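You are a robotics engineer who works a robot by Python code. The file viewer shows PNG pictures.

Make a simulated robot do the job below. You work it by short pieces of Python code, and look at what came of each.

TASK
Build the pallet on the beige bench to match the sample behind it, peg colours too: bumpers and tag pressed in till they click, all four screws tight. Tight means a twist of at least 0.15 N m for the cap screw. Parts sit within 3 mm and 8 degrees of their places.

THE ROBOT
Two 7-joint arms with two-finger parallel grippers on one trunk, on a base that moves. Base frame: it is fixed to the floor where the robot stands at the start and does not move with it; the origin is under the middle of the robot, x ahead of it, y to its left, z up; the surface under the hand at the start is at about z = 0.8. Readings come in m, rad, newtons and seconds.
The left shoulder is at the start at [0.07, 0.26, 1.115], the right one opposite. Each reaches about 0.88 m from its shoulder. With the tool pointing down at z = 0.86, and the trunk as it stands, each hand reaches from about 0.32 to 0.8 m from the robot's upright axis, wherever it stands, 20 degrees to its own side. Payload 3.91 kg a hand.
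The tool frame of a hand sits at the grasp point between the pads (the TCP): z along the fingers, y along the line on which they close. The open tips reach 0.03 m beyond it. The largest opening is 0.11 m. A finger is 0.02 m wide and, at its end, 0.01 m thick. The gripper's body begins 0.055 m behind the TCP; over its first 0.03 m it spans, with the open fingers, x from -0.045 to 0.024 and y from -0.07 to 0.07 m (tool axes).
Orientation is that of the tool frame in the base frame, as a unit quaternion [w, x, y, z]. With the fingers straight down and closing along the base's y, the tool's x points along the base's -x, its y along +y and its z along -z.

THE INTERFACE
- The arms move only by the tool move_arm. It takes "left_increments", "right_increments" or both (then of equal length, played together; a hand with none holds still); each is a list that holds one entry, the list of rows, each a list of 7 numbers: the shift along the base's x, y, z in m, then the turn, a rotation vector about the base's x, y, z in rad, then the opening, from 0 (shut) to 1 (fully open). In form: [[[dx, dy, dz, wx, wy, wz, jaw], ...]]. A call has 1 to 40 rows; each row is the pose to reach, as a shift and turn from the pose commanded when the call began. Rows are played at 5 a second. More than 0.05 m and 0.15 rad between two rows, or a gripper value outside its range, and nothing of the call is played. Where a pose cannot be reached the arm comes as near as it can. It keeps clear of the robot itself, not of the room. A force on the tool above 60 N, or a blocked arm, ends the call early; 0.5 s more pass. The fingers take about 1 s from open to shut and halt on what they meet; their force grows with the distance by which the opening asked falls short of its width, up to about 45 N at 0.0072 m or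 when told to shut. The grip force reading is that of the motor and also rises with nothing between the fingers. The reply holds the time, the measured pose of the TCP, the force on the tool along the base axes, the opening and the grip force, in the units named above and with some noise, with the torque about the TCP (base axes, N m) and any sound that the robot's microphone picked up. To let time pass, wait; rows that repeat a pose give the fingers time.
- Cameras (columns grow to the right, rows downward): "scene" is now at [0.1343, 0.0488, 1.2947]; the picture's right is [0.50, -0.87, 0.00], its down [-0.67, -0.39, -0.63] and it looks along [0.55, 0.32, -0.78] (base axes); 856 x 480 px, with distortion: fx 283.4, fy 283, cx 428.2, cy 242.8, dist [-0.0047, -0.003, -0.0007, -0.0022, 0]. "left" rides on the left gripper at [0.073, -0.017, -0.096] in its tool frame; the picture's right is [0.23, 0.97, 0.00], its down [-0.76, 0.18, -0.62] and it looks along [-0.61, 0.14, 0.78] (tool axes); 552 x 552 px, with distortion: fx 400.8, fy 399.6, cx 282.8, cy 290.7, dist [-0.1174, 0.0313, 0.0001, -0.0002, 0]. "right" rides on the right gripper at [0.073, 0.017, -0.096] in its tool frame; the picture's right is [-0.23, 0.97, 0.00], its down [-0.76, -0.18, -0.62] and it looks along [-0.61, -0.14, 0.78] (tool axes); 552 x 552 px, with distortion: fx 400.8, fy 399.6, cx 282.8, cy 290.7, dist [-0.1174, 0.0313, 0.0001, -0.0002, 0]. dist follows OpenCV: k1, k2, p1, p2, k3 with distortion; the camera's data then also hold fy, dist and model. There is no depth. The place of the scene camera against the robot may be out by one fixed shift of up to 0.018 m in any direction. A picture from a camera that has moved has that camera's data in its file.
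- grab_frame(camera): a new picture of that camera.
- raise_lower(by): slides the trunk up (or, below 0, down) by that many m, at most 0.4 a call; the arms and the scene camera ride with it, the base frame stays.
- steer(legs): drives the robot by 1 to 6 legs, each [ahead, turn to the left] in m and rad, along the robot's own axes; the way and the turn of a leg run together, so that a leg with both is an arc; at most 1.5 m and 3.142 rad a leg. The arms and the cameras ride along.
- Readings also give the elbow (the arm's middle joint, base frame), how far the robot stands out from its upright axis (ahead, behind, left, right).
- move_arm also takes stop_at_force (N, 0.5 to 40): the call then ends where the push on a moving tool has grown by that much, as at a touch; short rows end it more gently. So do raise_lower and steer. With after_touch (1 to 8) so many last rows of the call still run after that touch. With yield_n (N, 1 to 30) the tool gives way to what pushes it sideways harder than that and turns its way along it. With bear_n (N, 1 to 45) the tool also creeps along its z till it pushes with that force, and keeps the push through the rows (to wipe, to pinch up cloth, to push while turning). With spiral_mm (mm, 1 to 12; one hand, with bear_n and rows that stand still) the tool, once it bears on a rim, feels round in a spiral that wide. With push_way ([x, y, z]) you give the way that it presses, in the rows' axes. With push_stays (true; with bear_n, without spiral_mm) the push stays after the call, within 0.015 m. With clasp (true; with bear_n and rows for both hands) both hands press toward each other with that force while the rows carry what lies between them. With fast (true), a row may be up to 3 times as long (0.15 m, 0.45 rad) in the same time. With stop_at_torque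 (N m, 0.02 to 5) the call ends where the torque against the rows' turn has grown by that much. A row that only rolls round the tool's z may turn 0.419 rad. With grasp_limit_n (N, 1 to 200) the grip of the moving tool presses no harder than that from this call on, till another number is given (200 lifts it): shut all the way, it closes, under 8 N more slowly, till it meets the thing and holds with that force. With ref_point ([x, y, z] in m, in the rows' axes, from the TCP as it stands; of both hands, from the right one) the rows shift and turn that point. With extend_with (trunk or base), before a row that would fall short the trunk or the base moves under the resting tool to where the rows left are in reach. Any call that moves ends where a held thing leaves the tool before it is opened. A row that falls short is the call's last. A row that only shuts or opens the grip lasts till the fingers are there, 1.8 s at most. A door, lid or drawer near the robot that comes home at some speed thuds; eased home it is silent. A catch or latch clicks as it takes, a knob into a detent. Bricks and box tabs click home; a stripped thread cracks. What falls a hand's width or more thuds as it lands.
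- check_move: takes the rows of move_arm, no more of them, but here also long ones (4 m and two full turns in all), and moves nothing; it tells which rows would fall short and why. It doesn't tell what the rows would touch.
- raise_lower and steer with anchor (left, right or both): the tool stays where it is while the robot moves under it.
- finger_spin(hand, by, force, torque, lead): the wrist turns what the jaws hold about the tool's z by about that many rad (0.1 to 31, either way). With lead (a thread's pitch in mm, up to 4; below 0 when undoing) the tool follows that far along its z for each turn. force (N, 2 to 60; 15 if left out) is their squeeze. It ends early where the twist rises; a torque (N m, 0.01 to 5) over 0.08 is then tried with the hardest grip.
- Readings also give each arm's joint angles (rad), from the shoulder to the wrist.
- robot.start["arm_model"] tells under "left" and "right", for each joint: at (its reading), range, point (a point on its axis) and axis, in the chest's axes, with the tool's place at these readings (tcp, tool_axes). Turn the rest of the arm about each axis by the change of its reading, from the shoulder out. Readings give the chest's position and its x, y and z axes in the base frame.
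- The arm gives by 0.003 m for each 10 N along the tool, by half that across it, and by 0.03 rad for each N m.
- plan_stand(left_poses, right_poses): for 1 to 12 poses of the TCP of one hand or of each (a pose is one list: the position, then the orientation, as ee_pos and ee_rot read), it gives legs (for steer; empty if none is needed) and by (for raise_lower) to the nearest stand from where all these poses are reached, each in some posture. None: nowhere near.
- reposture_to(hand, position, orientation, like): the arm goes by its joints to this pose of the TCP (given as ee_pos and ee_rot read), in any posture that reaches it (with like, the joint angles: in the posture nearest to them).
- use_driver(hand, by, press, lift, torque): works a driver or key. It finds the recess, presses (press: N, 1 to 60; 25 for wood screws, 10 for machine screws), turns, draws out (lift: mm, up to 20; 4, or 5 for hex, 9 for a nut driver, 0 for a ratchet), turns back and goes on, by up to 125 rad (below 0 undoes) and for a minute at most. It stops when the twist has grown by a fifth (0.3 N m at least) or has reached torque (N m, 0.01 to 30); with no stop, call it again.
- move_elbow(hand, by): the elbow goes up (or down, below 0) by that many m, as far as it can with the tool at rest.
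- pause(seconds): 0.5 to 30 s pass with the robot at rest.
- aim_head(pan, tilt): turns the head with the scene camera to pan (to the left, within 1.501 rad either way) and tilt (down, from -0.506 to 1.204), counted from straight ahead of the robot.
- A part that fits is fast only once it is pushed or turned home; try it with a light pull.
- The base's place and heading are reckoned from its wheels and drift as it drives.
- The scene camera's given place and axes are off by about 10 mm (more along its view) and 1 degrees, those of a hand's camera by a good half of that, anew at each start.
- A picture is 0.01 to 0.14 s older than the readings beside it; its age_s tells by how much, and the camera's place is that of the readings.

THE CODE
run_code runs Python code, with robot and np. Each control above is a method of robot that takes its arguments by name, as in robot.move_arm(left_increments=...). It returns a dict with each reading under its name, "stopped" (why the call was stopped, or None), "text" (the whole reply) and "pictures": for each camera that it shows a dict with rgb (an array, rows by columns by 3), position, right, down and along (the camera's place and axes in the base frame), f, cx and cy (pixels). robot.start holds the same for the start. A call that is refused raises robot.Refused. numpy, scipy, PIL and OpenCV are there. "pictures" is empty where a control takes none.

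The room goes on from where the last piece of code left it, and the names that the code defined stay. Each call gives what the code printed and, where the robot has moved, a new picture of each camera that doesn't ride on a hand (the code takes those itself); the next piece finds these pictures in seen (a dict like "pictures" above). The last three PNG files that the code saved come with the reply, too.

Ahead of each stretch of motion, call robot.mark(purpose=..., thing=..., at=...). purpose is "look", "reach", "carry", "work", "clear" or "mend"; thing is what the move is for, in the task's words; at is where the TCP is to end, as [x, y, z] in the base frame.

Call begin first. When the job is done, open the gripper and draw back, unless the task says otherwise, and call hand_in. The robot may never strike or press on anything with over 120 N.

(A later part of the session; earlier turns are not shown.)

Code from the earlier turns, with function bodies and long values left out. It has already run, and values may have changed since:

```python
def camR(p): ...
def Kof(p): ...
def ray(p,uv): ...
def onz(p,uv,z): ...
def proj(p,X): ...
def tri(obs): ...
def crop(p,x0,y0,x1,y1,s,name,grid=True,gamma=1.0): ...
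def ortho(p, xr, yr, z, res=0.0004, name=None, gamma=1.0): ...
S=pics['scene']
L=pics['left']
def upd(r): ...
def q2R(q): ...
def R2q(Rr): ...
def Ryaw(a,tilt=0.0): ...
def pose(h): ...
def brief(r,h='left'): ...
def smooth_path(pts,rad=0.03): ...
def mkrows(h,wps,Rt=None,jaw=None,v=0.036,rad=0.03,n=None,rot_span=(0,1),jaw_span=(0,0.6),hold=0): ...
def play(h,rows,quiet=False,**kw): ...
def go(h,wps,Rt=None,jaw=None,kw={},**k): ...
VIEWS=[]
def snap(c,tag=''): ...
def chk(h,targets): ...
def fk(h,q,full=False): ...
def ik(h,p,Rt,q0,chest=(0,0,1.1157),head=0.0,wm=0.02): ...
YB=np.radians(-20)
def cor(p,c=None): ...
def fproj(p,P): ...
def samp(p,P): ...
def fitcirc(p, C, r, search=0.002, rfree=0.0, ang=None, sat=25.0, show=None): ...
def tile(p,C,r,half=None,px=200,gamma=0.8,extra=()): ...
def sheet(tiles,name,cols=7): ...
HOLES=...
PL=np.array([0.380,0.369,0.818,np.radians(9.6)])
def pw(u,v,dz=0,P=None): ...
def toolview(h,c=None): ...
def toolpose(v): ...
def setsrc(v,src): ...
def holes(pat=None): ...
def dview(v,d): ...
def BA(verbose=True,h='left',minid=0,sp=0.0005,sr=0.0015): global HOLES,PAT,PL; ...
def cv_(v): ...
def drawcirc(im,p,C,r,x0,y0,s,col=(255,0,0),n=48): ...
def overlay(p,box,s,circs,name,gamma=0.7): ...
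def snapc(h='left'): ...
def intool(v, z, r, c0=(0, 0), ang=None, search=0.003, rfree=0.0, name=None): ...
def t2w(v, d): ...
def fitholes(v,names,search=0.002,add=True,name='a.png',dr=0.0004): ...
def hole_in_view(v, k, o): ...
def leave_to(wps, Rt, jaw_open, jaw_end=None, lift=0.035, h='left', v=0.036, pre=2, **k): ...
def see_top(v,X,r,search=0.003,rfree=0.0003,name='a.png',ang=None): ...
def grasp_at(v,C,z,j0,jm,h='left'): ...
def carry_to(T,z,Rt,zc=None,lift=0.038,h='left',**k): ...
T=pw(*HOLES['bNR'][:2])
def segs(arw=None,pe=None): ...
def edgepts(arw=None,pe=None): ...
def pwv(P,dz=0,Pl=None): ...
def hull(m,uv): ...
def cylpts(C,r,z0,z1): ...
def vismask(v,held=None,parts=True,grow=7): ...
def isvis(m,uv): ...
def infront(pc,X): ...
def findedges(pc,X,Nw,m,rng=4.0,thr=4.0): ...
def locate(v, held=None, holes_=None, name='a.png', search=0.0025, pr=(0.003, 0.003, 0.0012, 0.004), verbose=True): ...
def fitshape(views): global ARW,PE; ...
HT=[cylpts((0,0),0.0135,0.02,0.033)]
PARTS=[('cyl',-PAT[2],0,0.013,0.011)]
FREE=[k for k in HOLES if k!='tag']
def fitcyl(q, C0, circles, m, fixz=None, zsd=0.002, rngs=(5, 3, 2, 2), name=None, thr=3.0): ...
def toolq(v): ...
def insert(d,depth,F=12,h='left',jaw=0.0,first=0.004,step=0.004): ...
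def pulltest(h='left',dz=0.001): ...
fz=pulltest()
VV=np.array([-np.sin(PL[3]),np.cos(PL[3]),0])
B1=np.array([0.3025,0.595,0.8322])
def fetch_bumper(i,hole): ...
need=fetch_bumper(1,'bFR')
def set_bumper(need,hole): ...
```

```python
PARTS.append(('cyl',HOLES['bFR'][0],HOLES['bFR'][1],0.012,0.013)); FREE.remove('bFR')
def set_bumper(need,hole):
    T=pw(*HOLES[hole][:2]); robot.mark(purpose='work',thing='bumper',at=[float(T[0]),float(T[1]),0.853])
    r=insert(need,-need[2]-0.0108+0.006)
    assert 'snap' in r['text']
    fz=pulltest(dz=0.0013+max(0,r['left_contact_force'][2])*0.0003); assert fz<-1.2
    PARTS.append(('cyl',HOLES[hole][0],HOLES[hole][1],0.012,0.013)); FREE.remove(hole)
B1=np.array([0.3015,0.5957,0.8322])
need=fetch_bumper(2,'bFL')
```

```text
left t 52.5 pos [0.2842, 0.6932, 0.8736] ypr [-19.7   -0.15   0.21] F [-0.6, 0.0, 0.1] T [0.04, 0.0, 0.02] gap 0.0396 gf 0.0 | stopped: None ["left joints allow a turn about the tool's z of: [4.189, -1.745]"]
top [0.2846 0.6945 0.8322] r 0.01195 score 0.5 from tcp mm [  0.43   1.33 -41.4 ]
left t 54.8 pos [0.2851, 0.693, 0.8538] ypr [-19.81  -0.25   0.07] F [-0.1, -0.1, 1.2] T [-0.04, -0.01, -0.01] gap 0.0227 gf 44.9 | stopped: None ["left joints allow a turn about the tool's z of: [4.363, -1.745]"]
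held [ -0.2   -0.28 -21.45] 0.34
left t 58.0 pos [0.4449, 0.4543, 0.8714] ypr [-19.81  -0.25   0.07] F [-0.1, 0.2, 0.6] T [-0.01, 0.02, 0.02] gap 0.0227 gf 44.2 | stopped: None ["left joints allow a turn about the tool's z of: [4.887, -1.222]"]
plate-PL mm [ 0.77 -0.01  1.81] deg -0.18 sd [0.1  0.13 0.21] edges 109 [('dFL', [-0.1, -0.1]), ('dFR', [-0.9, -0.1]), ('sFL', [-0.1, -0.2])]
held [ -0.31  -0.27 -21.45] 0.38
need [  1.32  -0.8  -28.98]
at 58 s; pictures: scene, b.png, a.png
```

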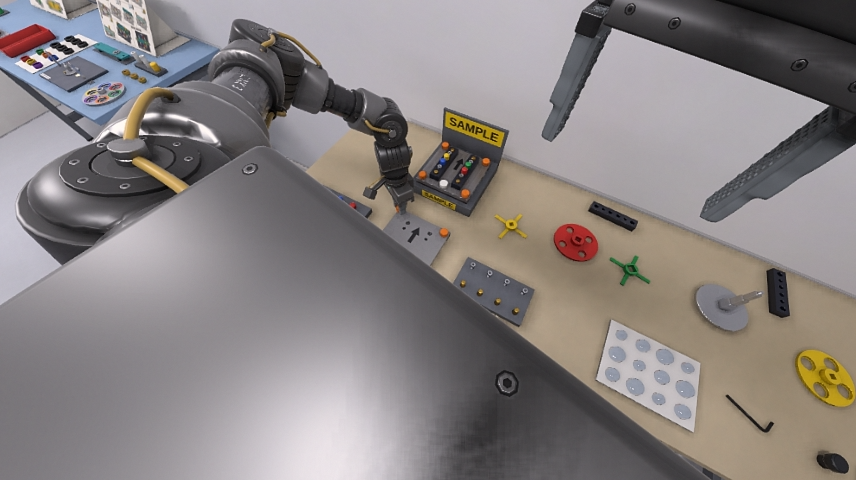

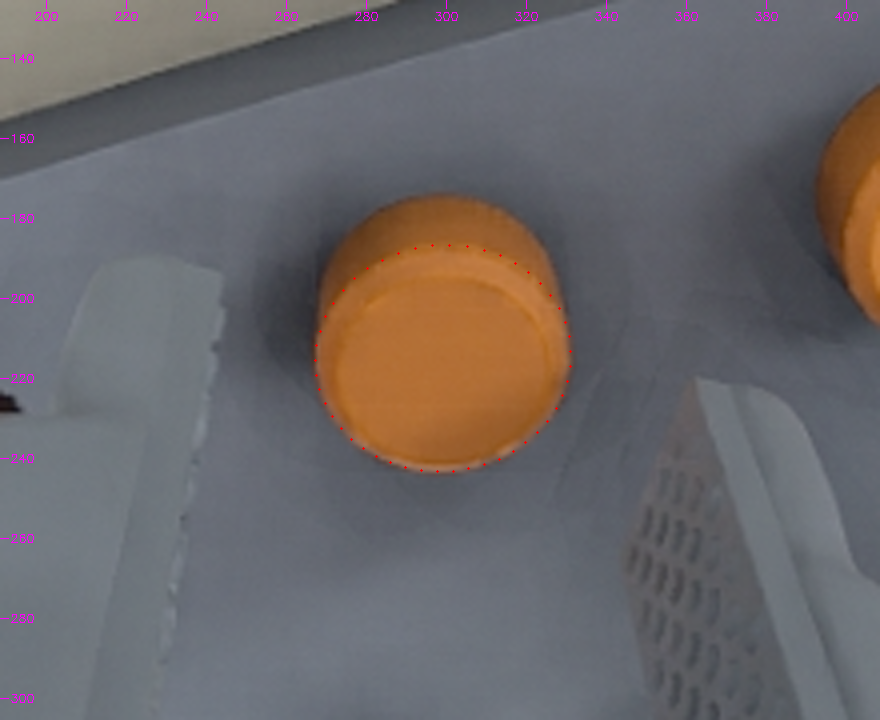

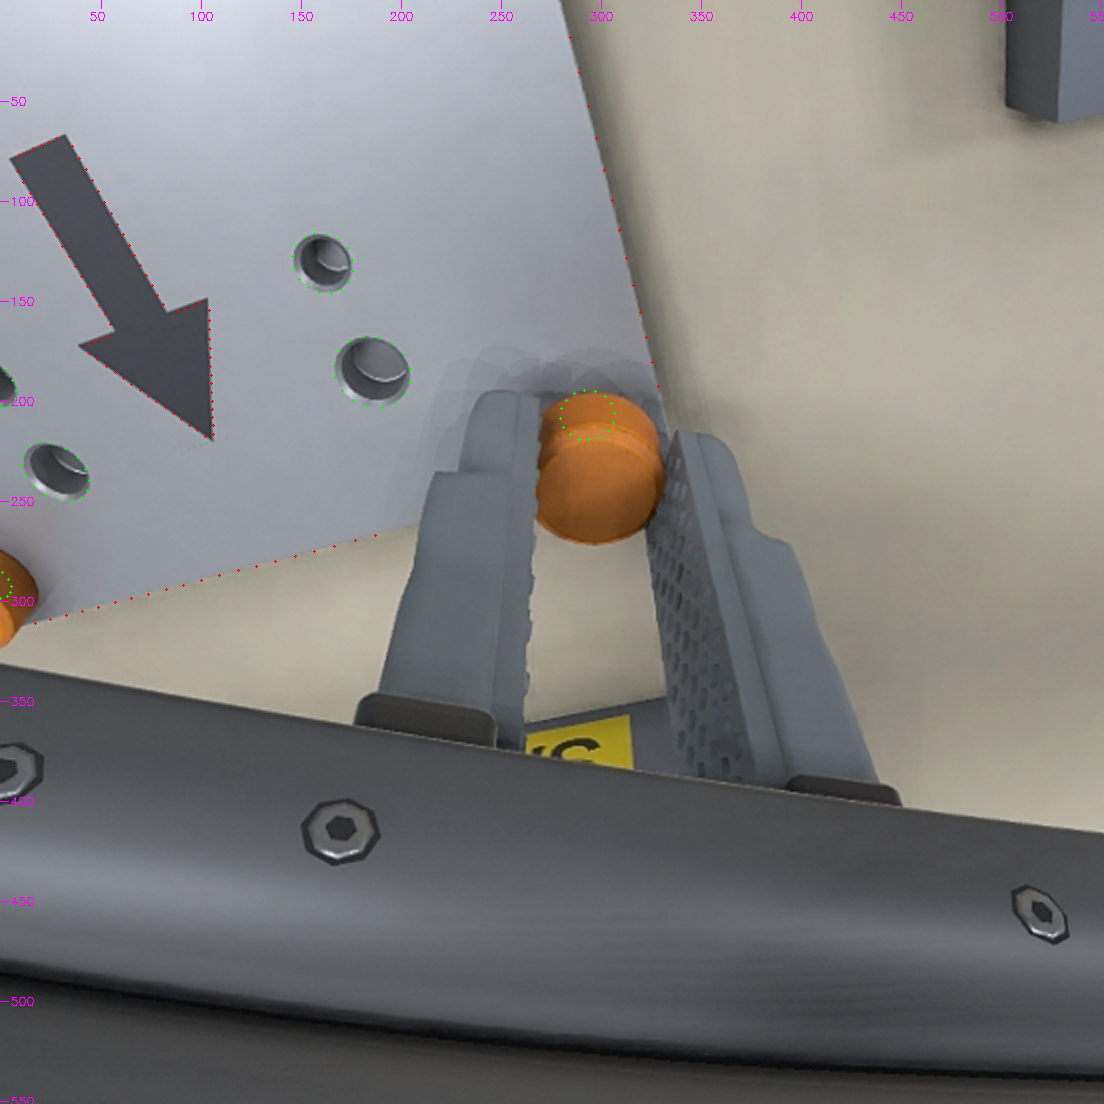

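```python
set_bumper(need,'bFL')
need=fetch_bumper(3,'bNL')
```

```text
left t 60.0 pos [0.4448, 0.4537, 0.8531] ypr [-19.81  -0.36   0.05] F [1.5, 0.6, 2.6] T [-0.08, 0.05, -0.01] gap 0.0227 gf 45.3 | stopped: stopped in row 7 (left hand): the force on the tool changed by as much as was asked; the commanded pose now lies on the row's line, as far along as the tool got ["left joints allow a turn about the tool's z of: [4.887, -1.396]", 'heard: snap', "stopped in row 7 (left hand): the force on the tool changed by as much as was asked; the commanded pose now lies on the row's line, as far along as the tool got"]
left t 60.6 pos [0.4448, 0.4536, 0.8531] ypr [-19.81  -0.36   0.05] F [1.6, 2.2, -2.5] T [-0.09, -0.02, 0.0] gap 0.0227 gf 45.2 | stopped: None ["left joints allow a turn about the tool's z of: [4.887, -1.396]"]
left t 64.8 pos [0.2751, 0.743, 0.875] ypr [-20.4    0.3    0.29] F [0.0, 0.1, 0.0] T [0.0, 0.0, 0.0] gap 0.0393 gf 0.0 | stopped: None ["left joints allow a turn about the tool's z of: [4.189, -1.92]"]
top [0.2754 0.7436 0.8322] r 0.01206 score 0.5 from tcp mm [  0.29   0.63 -42.8 ]
left t 66.6 pos [0.2754, 0.744, 0.8534] ypr [-20.4    0.43   0.19] F [-0.7, -0.3, 0.1] T [0.0, 0.04, 0.0] gap 0.0223 gf 44.4 | stopped: None ["left joints allow a turn about the tool's z of: [4.363, -1.92]"]
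held [  1.18  -0.   -21.25] 0.33
left t 69.9 pos [0.2944, 0.4262, 0.8711] ypr [-19.81   0.15  -0.21] F [-0.4, -0.1, -0.4] T [-0.01, -0.01, 0.0] gap 0.0223 gf 45.4 | stopped: None ["left joints allow a turn about the tool's z of: [4.887, -1.047]"]
plate-PL mm [ 0.09 -0.39  0.46] deg 0.06 sd [0.26 0.25 0.36] edges 34 [('dNR', [0.0, -0.0]), ('sNR', [-0.0, 0.0])]
held [ 7.400e-01  2.000e-02 -2.125e+01] 0.35
need [ -0.39   0.36 -30.23]
at 70 s; pictures: scene, b.png, a.png
```

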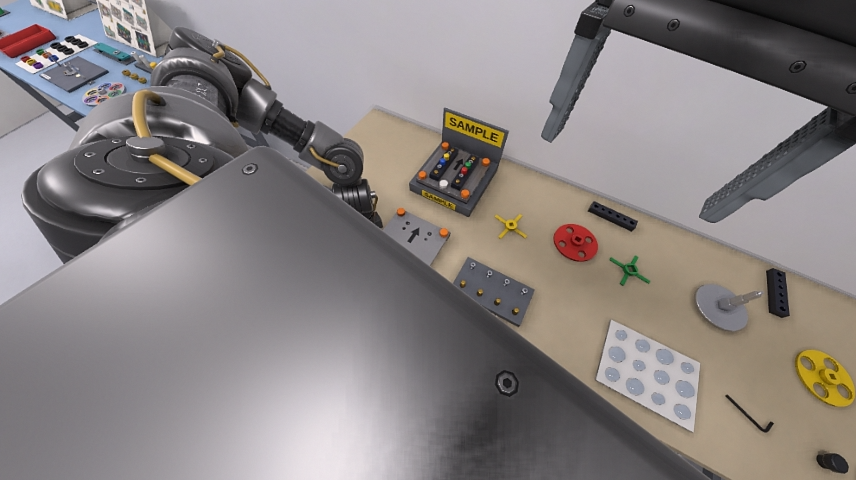

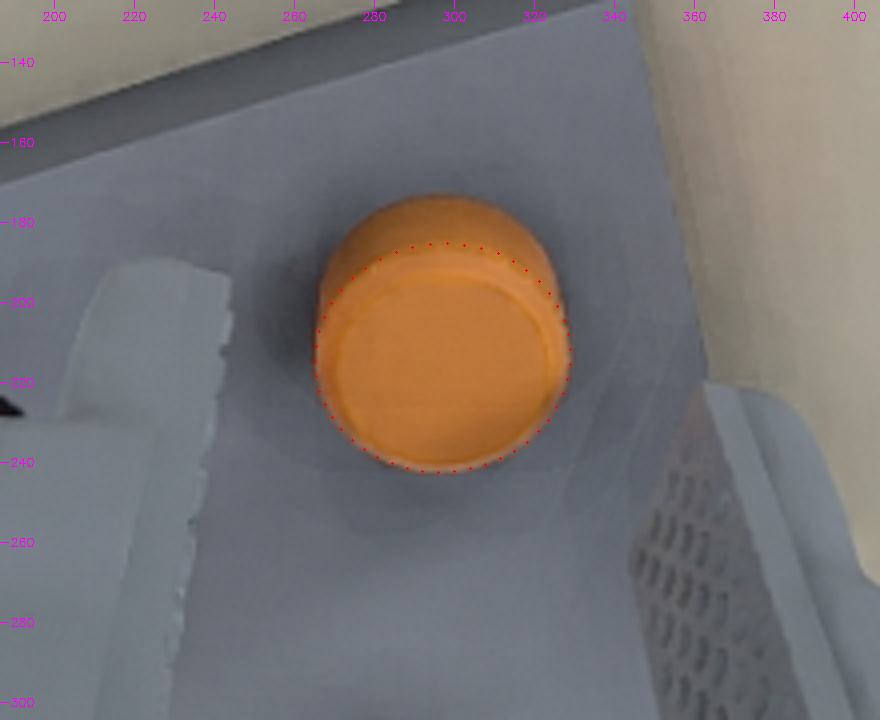

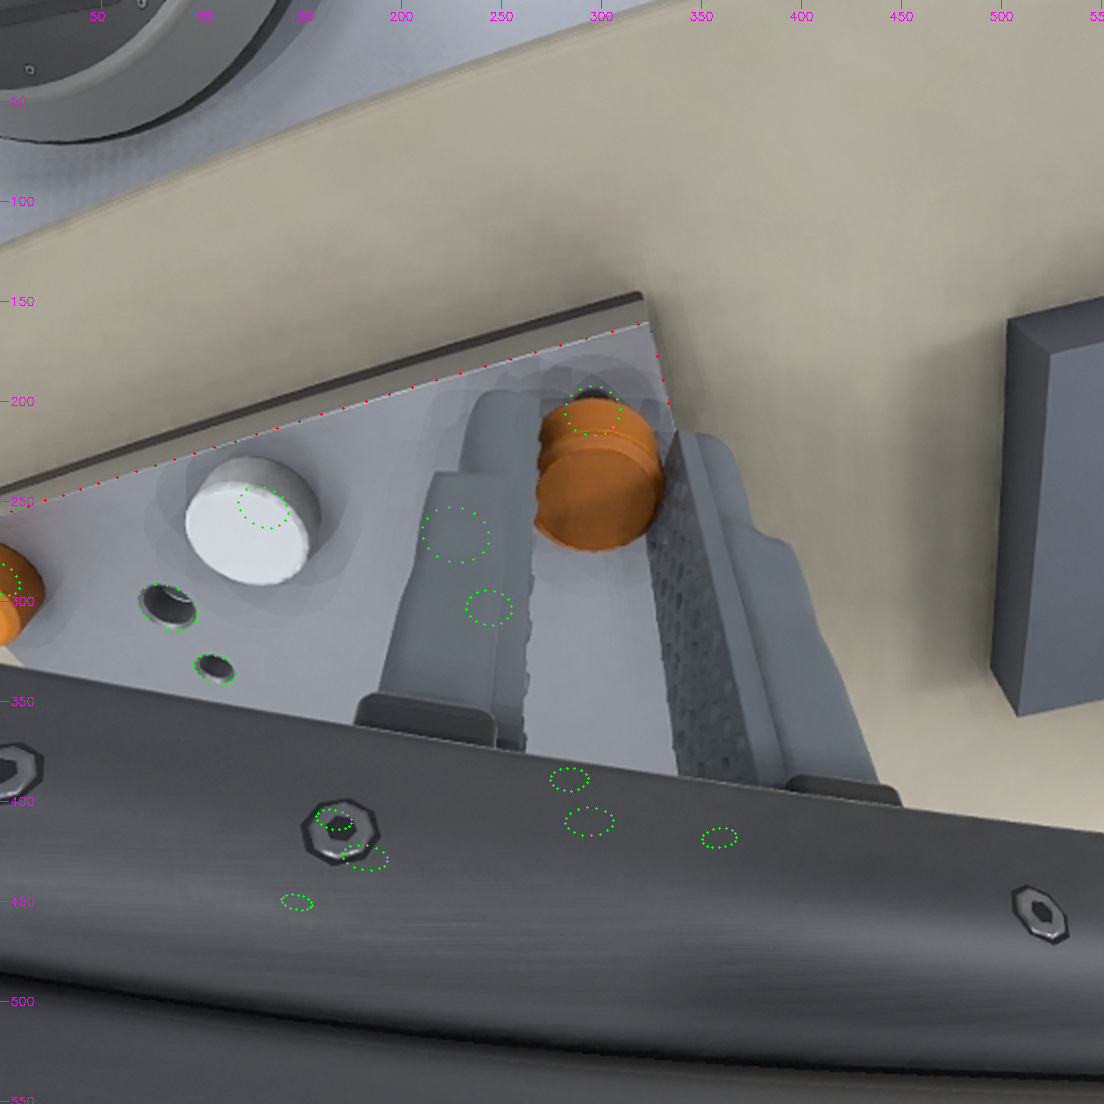

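```python
set_bumper(need,'bNL')
YD=np.radians(-30)
robot.mark(purpose='reach',thing='dowel',at=[0.383,0.166,0.86])
r=leave_to([(0.375,0.19,0.915)],Ryaw(YD),0.36,0.25,pre=1,lift=0.04)
D1=snapc(); crop(D1,0,0,552,552,2,'l.png',gamma=0.8)
```

```text
left t 71.9 pos [0.2943, 0.4271, 0.8526] ypr [-19.92   0.21   0.15] F [0.8, -0.9, 0.4] T [0.09, 0.04, -0.02] gap 0.0223 gf 45.2 | stopped: stopped in row 7 (left hand): the force on the tool changed by as much as was asked; the commanded pose now lies on the row's line, as far along as the tool got ["left joints allow a turn about the tool's z of: [4.887, -1.047]", 'heard: snap', "stopped in row 7 (left hand): the force on the tool changed by as much as was asked; the commanded pose now lies on the row's line, as far along as the tool got"]
left t 72.5 pos [0.2943, 0.4271, 0.8526] ypr [-19.92   0.23   0.04] F [-0.2, -0.6, -3.0] T [0.11, 0.01, -0.02] gap 0.0223 gf 45.2 | stopped: None ["left joints allow a turn about the tool's z of: [4.887, -1.047]"]
left t 75.7 pos [0.3749, 0.1906, 0.9156] ypr [-3.013e+01 -1.100e-01 -3.000e-02] F [0.3, -0.1, 0.0] T [-0.04, 0.0, -0.04] gap 0.0282 gf 0.0 | stopped: None ["left joints allow a turn about the tool's z of: [5.585, -0.349]"]
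at 76 s; pictures: scene, l.png
```

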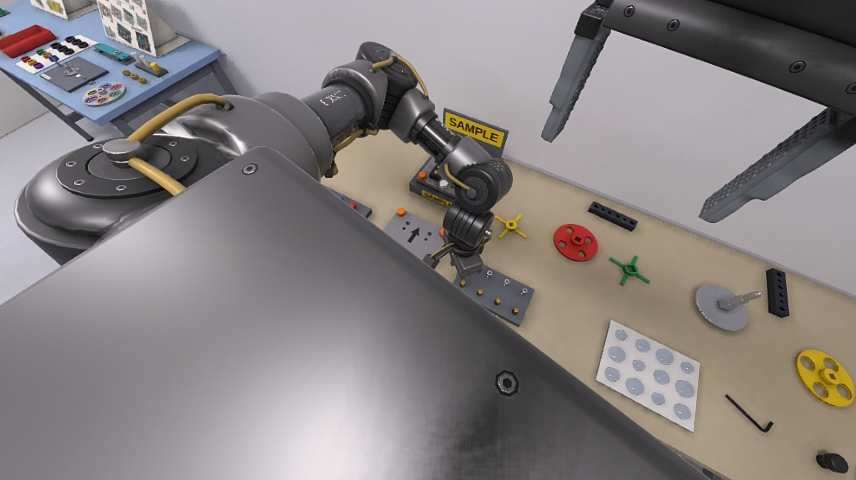

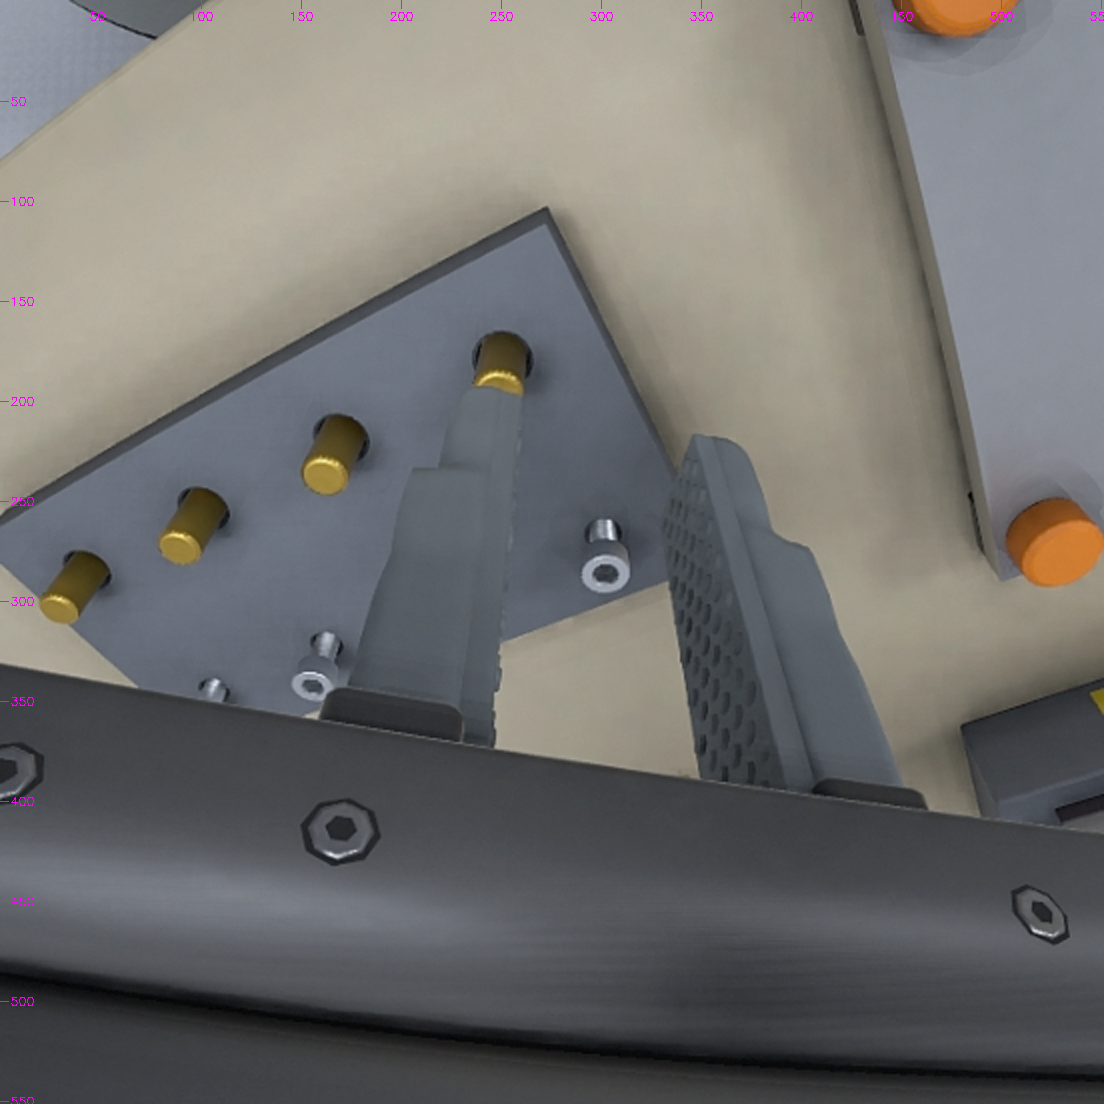

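```python
crop(L,0,25,80,160,8,'a.png',gamma=0.8); crop(D1,130,150,330,310,6,'b.png',gamma=0.8)
pd=cor(D1); pl=cv_(L)
print('screw1 top',tri([(pl,(21,132)),(pd,(302.3,286))]))
print('tray corner near',tri([(pl,(31,35)),(pd,(272,109.5))]))
vb=VIEWS[15]
print('tray corner near',tri([(pl,(31,35)),(pd,(272,109.5)),(cor(vb),(107.5,281.5))]))
print('dowel1 hole',tri([(pd,(250.5,178.5)),(cor(vb),(92,332))]))
```

```text
screw1 top (array([0.43726528, 0.17820448, 0.83606645]), [array([-0.,  0.]), array([ 0., -0.])])
tray corner near (array([0.34834495, 0.18822409, 0.8177043 ]), [array([-0. ,  0.2]), array([-0.1, -0.3])])
tray corner near (array([0.34815031, 0.18809132, 0.81808086]), [array([-0.4, -0. ]), array([-0.5, -0.5]), array([1.2, 0.2])])
dowel1 hole (array([0.37641692, 0.16841744, 0.82062349]), [array([-0.1, -0. ]), array([0.1, 0. ])])
at 76 s; pictures: a.png, b.png
```

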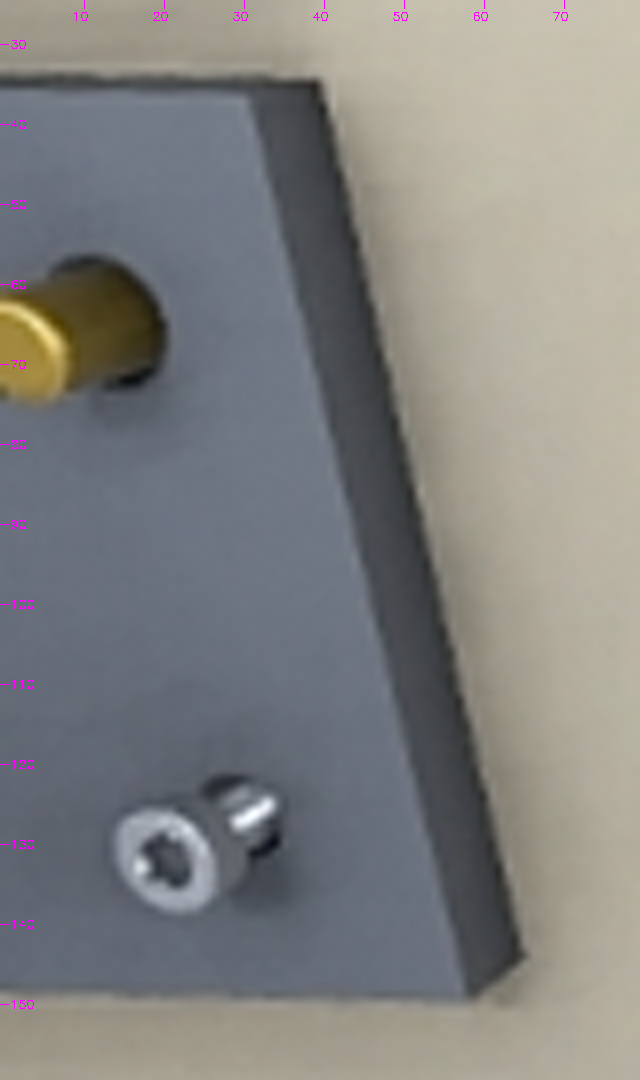

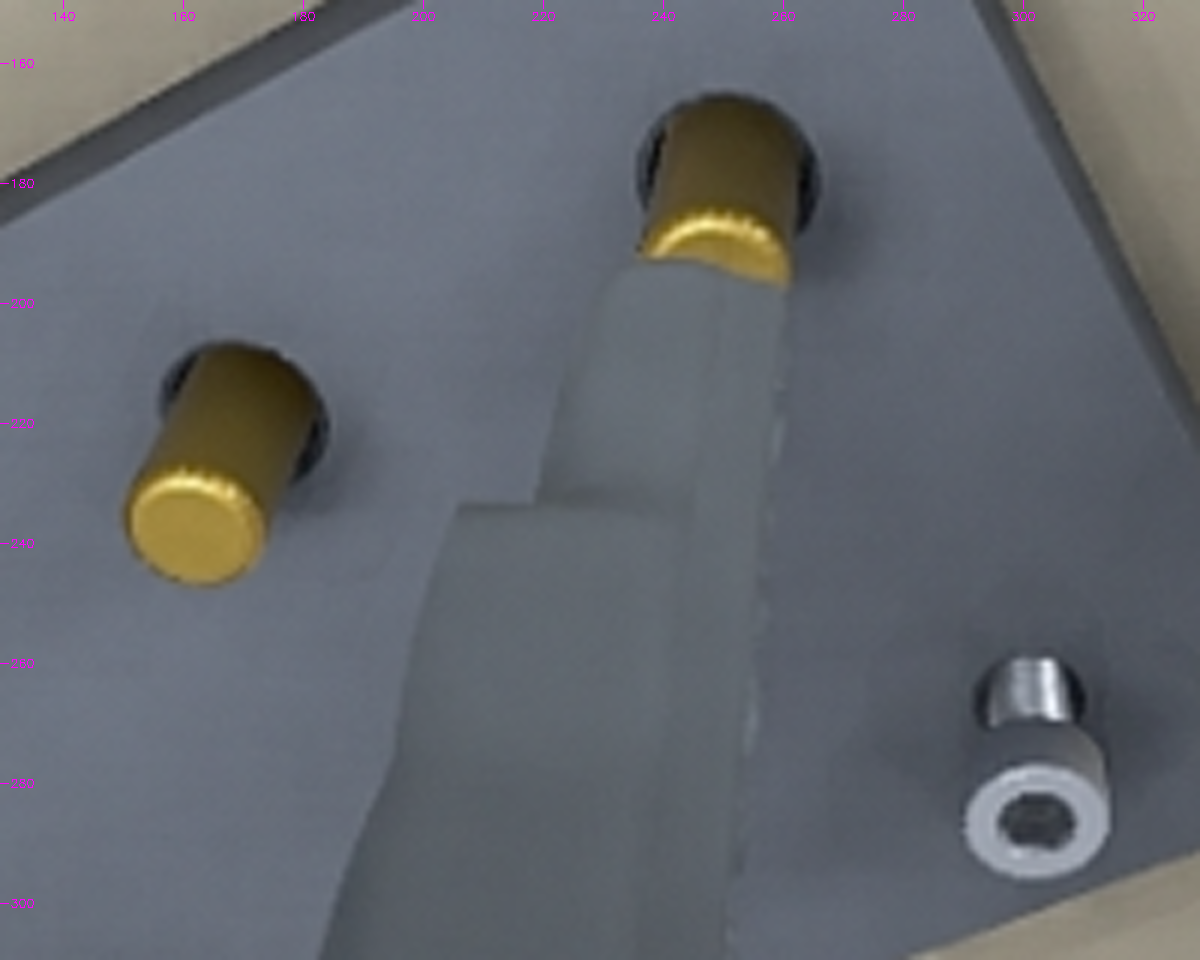

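```python
print('dowel1 hole',tri([(pl,(12.6,64.5)),(pd,(251,178.5))]))
print('dowel1 top',tri([(pl,(1.5,68.3)),(pd,(248.5,196.5))]))
print('screw1 hole',tri([(pl,(29.7,126.3)),(pd,(301,266.5))]))
ZT=0.8185
tl=[]
for hu,tu in (((251,178.5),(248.5,196.5)),((170,219.5),(162,237)),((101.5,255.5),(90,272.5)),((43,286.5),(29.5,303))):
    H=onz(pd,hu,ZT); d=ray(pd,tu); o=pd['position']; t=np.dot(H[:2]-o[:2],d[:2])/np.dot(d[:2],d[:2]); Tp=o+d*t
    C,rf,s=fitcirc(pd,Tp,0.006,search=0.001,rfree=0.0003); tl.append(tile(pd,C,rf)); print(np.round(H,4),np.round(Tp,4),np.round(C,4),rf)
C,rf,s=fitcirc(pd,[0.4373,0.1782,0.836],0.0068,search=0.001,rfree=0.0004); tl.append(tile(pd,C,rf)); print('screw',C,rf)
sheet(tl,'a.png',5)
# the sample: heights from the first pictures
for nm,a,b in (('dowel NR',(416,163),(182,322.5)),('screw NR',(419,156),(183,337.5)),('tag',(398.7,168.2),(214,306)),('bumperNR',(427.7,175.5),(151.7,301.5))):
    print(nm,tri([(pl,b),(S,np.array(a)+[-3.2,2.2])]))
```

```text
dowel1 hole (array([0.37738366, 0.16828407, 0.8191065 ]), [array([ 0.1, -0.3]), array([0. , 0.6])])
dowel1 top (array([0.3779061 , 0.16815093, 0.83819341]), [array([ 0., -0.]), array([-0. ,  0.1])])
screw1 hole (array([0.43668857, 0.17829369, 0.81842461]), [array([ 0., -0.]), array([-0.,  0.])])
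[0.3773 0.1683 0.8185] [0.3774 0.1684 0.8392] [0.377  0.1691 0.8392] 0.005072043845054647
[0.3866 0.1189 0.8185] [0.3866 0.119  0.8367] [0.3871 0.119  0.8367] 0.005452526597867436
[0.3959 0.0698 0.8185] [0.3956 0.0696 0.8356] [0.3964 0.0689 0.8356] 0.005584783365964989
[0.405  0.0201 0.8185] [0.4044 0.0198 0.8351] [0.4053 0.0186 0.8351] 0.005760912609744956
screw [0.4377877  0.17810156 0.836     ] 0.006493515250817296
dowel NR (array([0.61564038, 0.36883908, 0.88256911]), [array([-0. ,  0.1]), array([-0.,  0.])])
screw NR (array([0.6356348 , 0.37261655, 0.88855102]), [array([-0.2,  0.5]), array([-0.1,  0.2])])
tag (array([0.59019011, 0.40302637, 0.87116487]), [array([-0. ,  0.1]), array([-0.,  0.])])
bumperNR (array([0.60250836, 0.32864936, 0.86971537]), [array([-0.1,  0.2]), array([-0. ,  0.1])])
at 76 s; pictures: a.png
```

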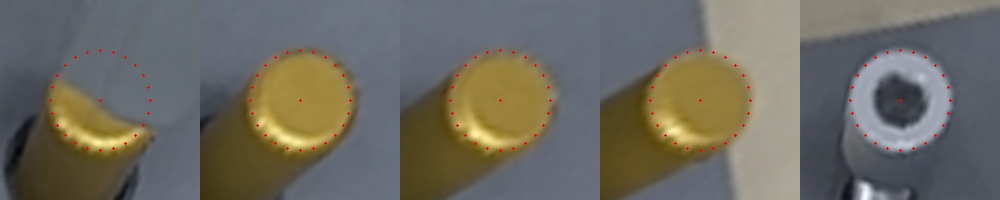

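```python
DW=[np.array([0.3775,0.1683,0.837])+np.array([0.0091,-0.0492,0])*i for i in range(4)]
X=DW[0]
r=go('left',[(X[0],X[1],0.892),(X[0],X[1],0.875)],Ryaw(YD),rad=0.012,n=4)
v=snapc(); C,rf=see_top(v,X,0.0057,name='b.png',search=0.0025)
DOW=[(0,0.0057,90,270)]
```

```text
left t 76.9 pos [0.3772, 0.1685, 0.8763] ypr [-3.013e+01  3.000e-02 -1.100e-01] F [0.8, -0.3, 0.7] T [0.0, -0.03, 0.01] gap 0.0282 gf 0.1 | stopped: None ["left joints allow a turn about the tool's z of: [5.585, -0.524]"]
top [0.379  0.1685 0.837 ] r 0.0055 score 0.58 from tcp mm [ 1.80e+00 -1.00e-02 -3.93e+01]
at 77 s; pictures: scene, b.png
```

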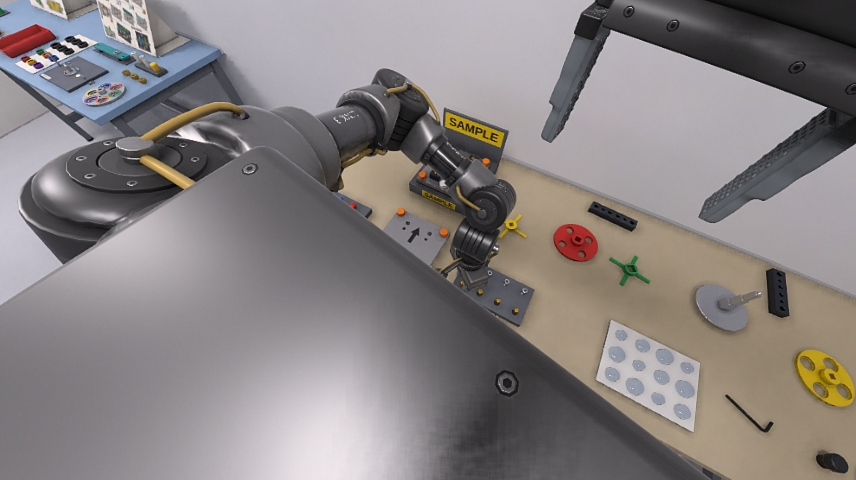

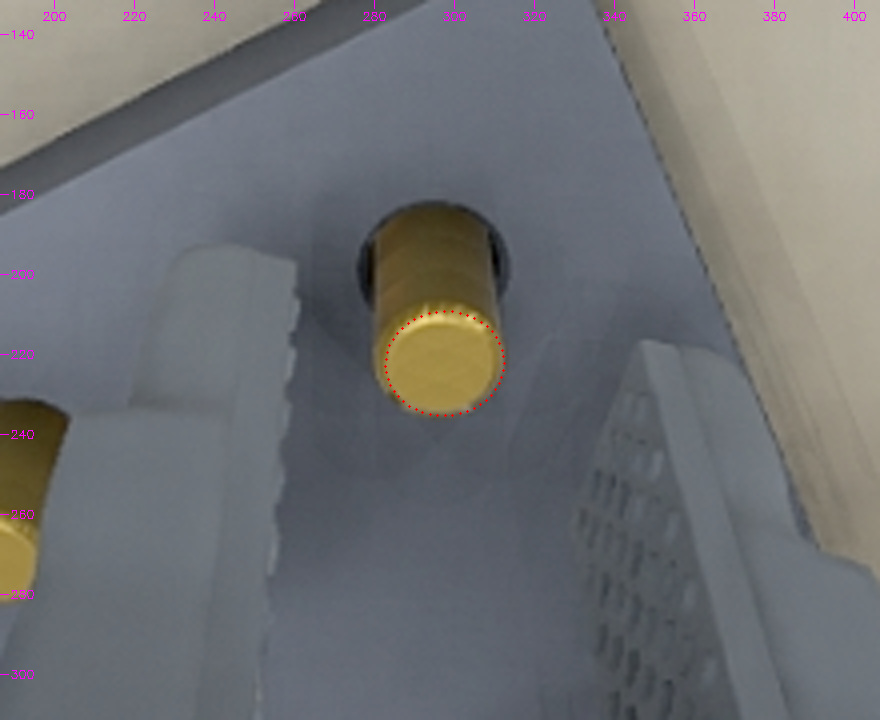

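```python
DOWT=[(-0.001,0.006,80,280)]
def see_cyl(v,X,circ,name='b.png',zsd=1e-5,rngs=(7,4,2,2)):
    C,n,e=fitcyl(cor(v),X,circ,vismask(v,parts=False,grow=3),zsd=zsd,name=name,rngs=rngs); print('part',np.round(C,4),n,round(e,2),'from tcp',np.round((C-v['tcp'])*1e3,2)); return C
C=see_cyl(v,[0.3785,0.1685,0.837],DOWT)
Hh=see_cyl(v,[0.3785,0.1685,0.8185],[(0,0.0077,-110,110)],name='c.png')
```

```text
part [0.3787 0.168  0.837 ] 41 0.26 from tcp [  1.46  -0.49 -39.3 ]
part [0.3782 0.1681 0.8185] 45 0.05 from tcp [  0.98  -0.36 -57.8 ]
at 77 s; pictures: b.png, c.png
```

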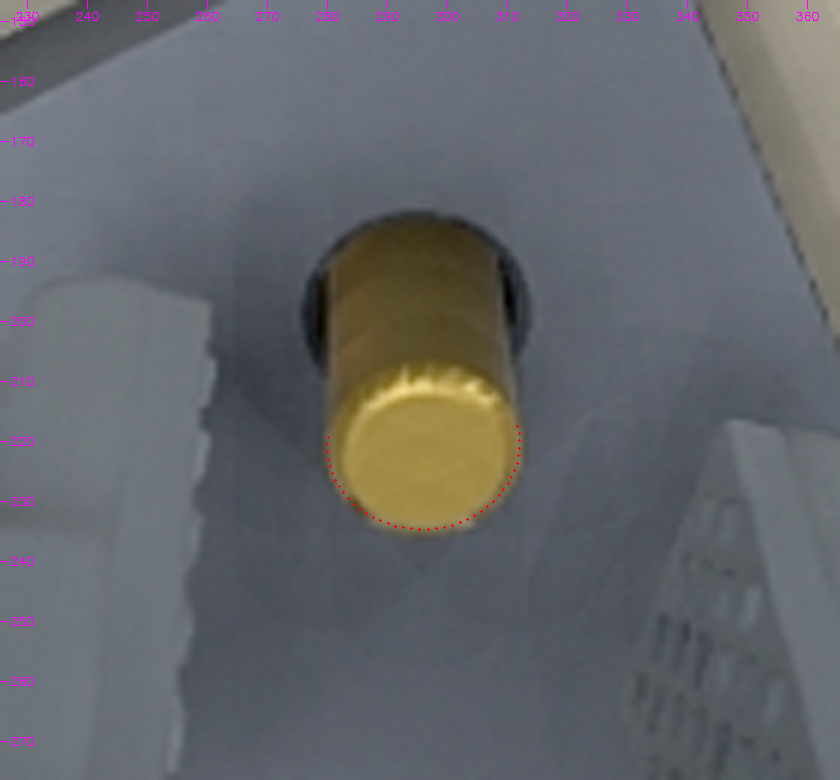

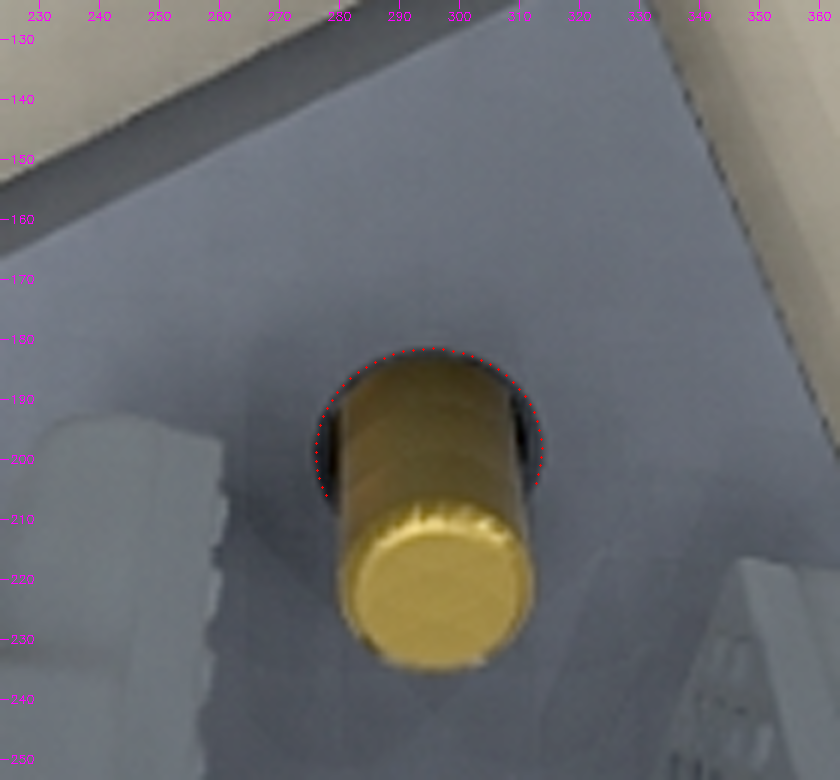

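```python
r=grasp_at(v,(C+Hh)/2,0.856,0.25,0.17); assert 0.008<r['left_finger_gap']<0.013
vg=snapc(); crop(vg,200,140,420,320,4,'c.png',gamma=0.7)
T=pw(*HOLES['dFL'][:2]); robot.mark(purpose='carry',thing='dowel',at=[float(T[0]),float(T[1]),0.862])
r=carry_to(T,0.880,Ryaw(YD),lift=0.052)
v=snapc(); HD=[cylpts((0,0),0.0065,0.017,0.054)]
Pl=locate(v,HD,FREE); crop(v,220,140,380,300,6,'b.png',gamma=0.7)
```

```text
left t 78.8 pos [0.3793, 0.1669, 0.8555] ypr [-3.013e+01 -1.100e-01 -3.000e-02] F [0.3, 0.0, -0.3] T [-0.01, -0.03, 0.01] gap 0.0099 gf 44.5 | stopped: None ["left joints allow a turn about the tool's z of: [5.585, -0.698]"]
left t 81.9 pos [0.4312, 0.4152, 0.88] ypr [-29.43   0.03  -0.11] F [0.3, 0.2, -0.1] T [-0.01, -0.01, 0.02] gap 0.0099 gf 45.8 | stopped: None ["left joints allow a turn about the tool's z of: [4.887, -1.396]"]
plate-PL mm [0.96 0.58 0.91] deg 0.08 sd [0.12 0.12 0.24] edges 113 [('dFR', [-0.4, -0.1]), ('sFL', [-0.3, -0.2]), ('sFR', [-0.3, -0.0])]
at 82 s; pictures: scene, c.png, a.png, b.png
```

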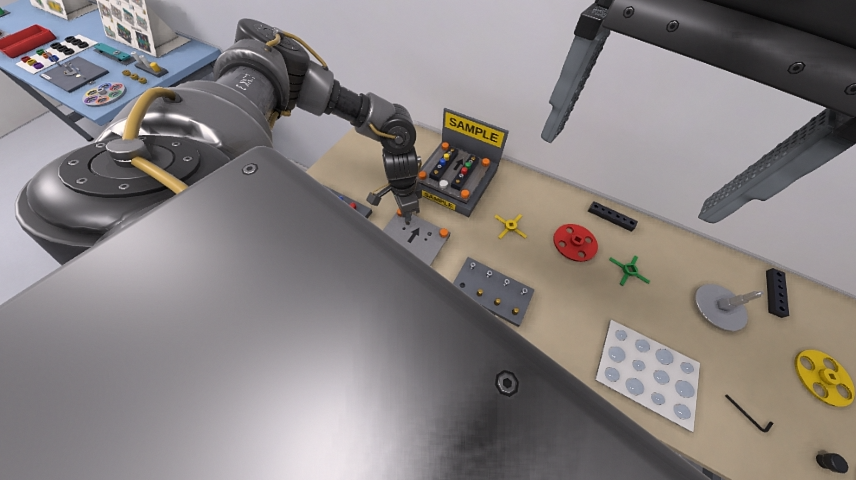

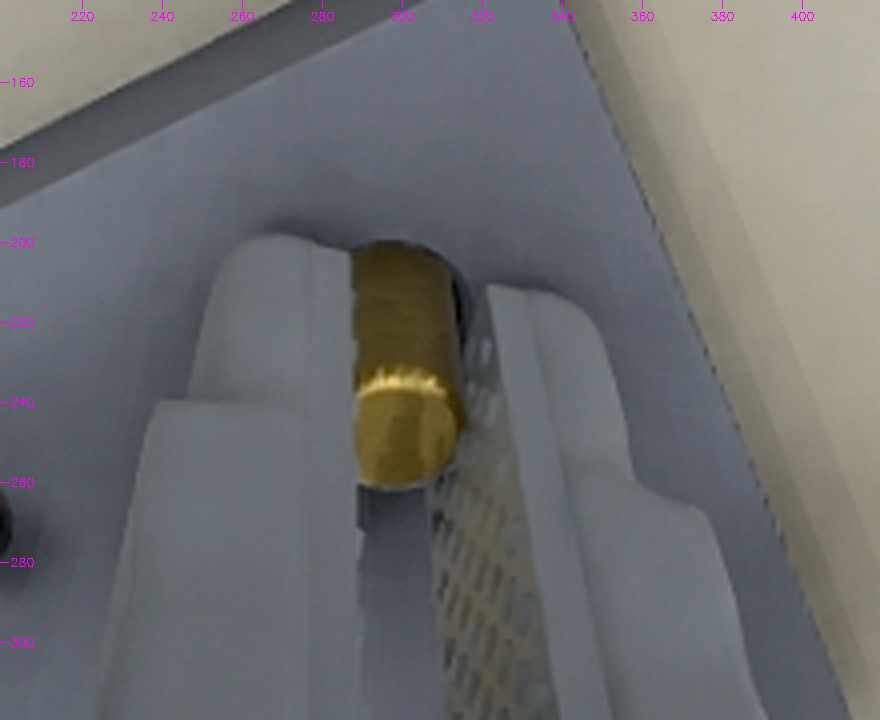

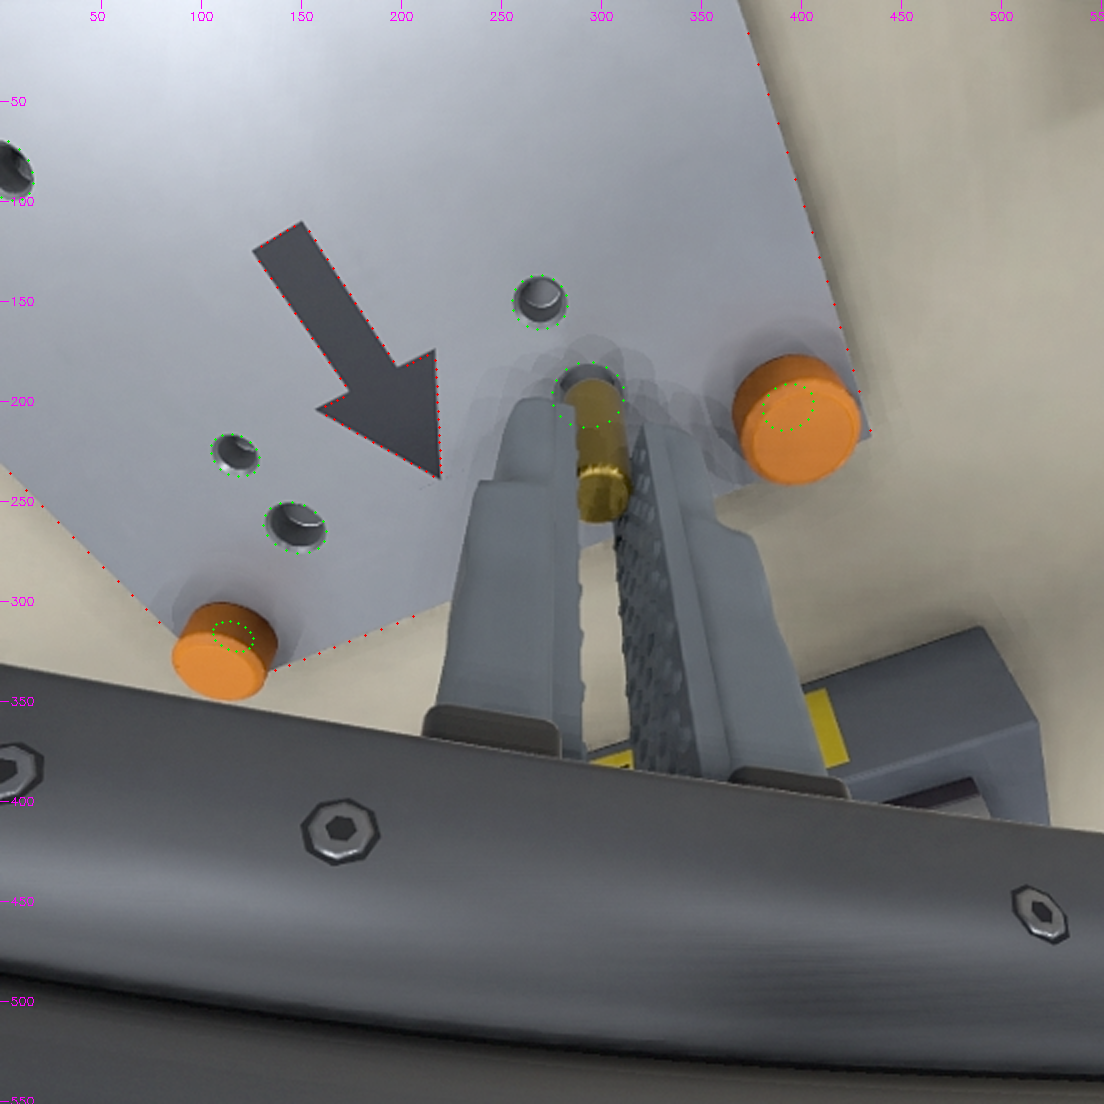

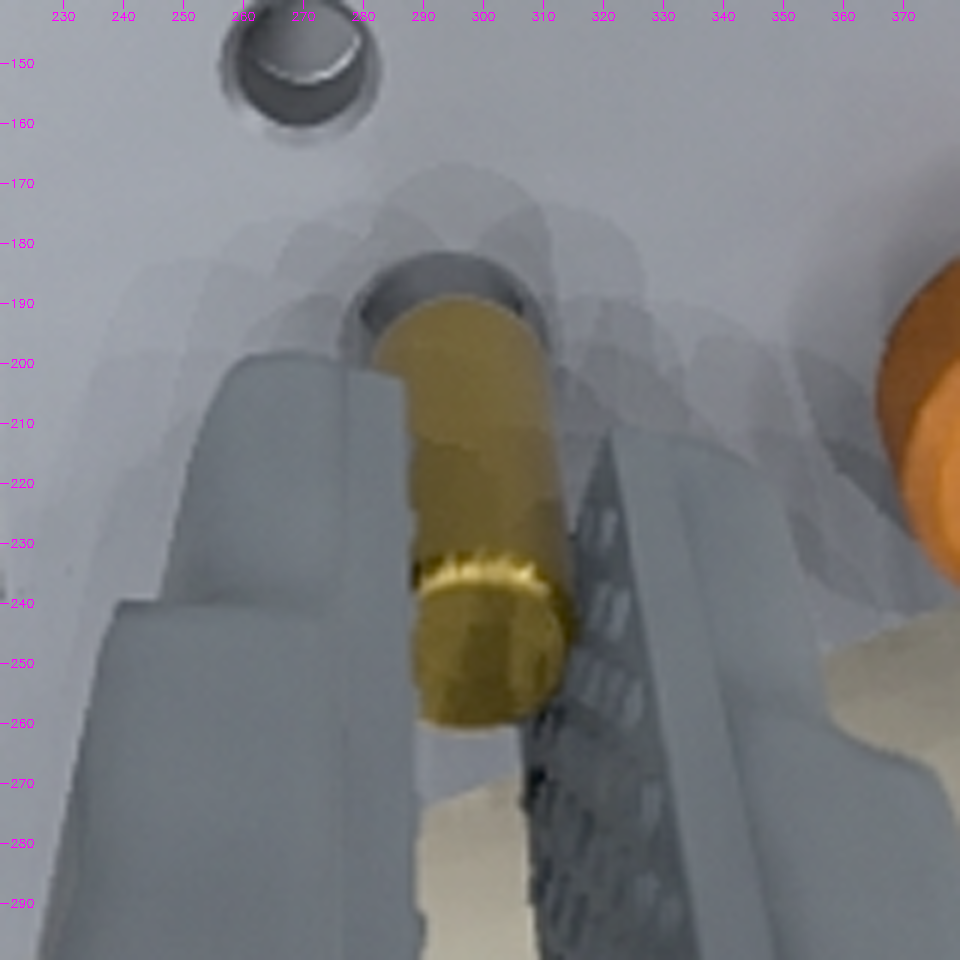

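```python
q=toolq(v); m=vismask(v,parts=False,grow=3)
Ct,n,e=fitcyl(q,[0,0,-0.0188],DOWT,m,zsd=1e-5,name='b.png'); print(Ct,n,e)
for Ld in (0.028,0.029,0.030,0.031,0.032):
    Cb,n,e=fitcyl(q,[0,0,-0.0188-Ld],[(0.001,0.006,-85,85)],m,zsd=1e-5,name='c.png'); print(Ld,Cb,n,e)
print(pw(*HOLES['dFL'][:2],0,Pl)-(v['tcp']+t2w(v,Ct)))
```

```text
[ 4.93680041e-05 -6.05319840e-04 -1.88000000e-02] 3 0.0
0.028 [-0.00288486 -0.00038609 -0.04679998] 29 0.4580898703373666
0.029 [-0.00245818 -0.00021597 -0.04779998] 29 0.4408004722722968
0.03 [-2.04592059e-03 -8.93544442e-05 -4.87999808e-02] 29 0.4763475302578357
0.031 [-1.62716823e-03  6.69930333e-05 -4.97999802e-02] 29 0.5097718218399051
0.032 [-0.0012084   0.00020458 -0.05079998] 29 0.5068856525264669
[ 0.00126909 -0.00037788 -0.04113041]
at 82 s; pictures: b.png, c.png
```

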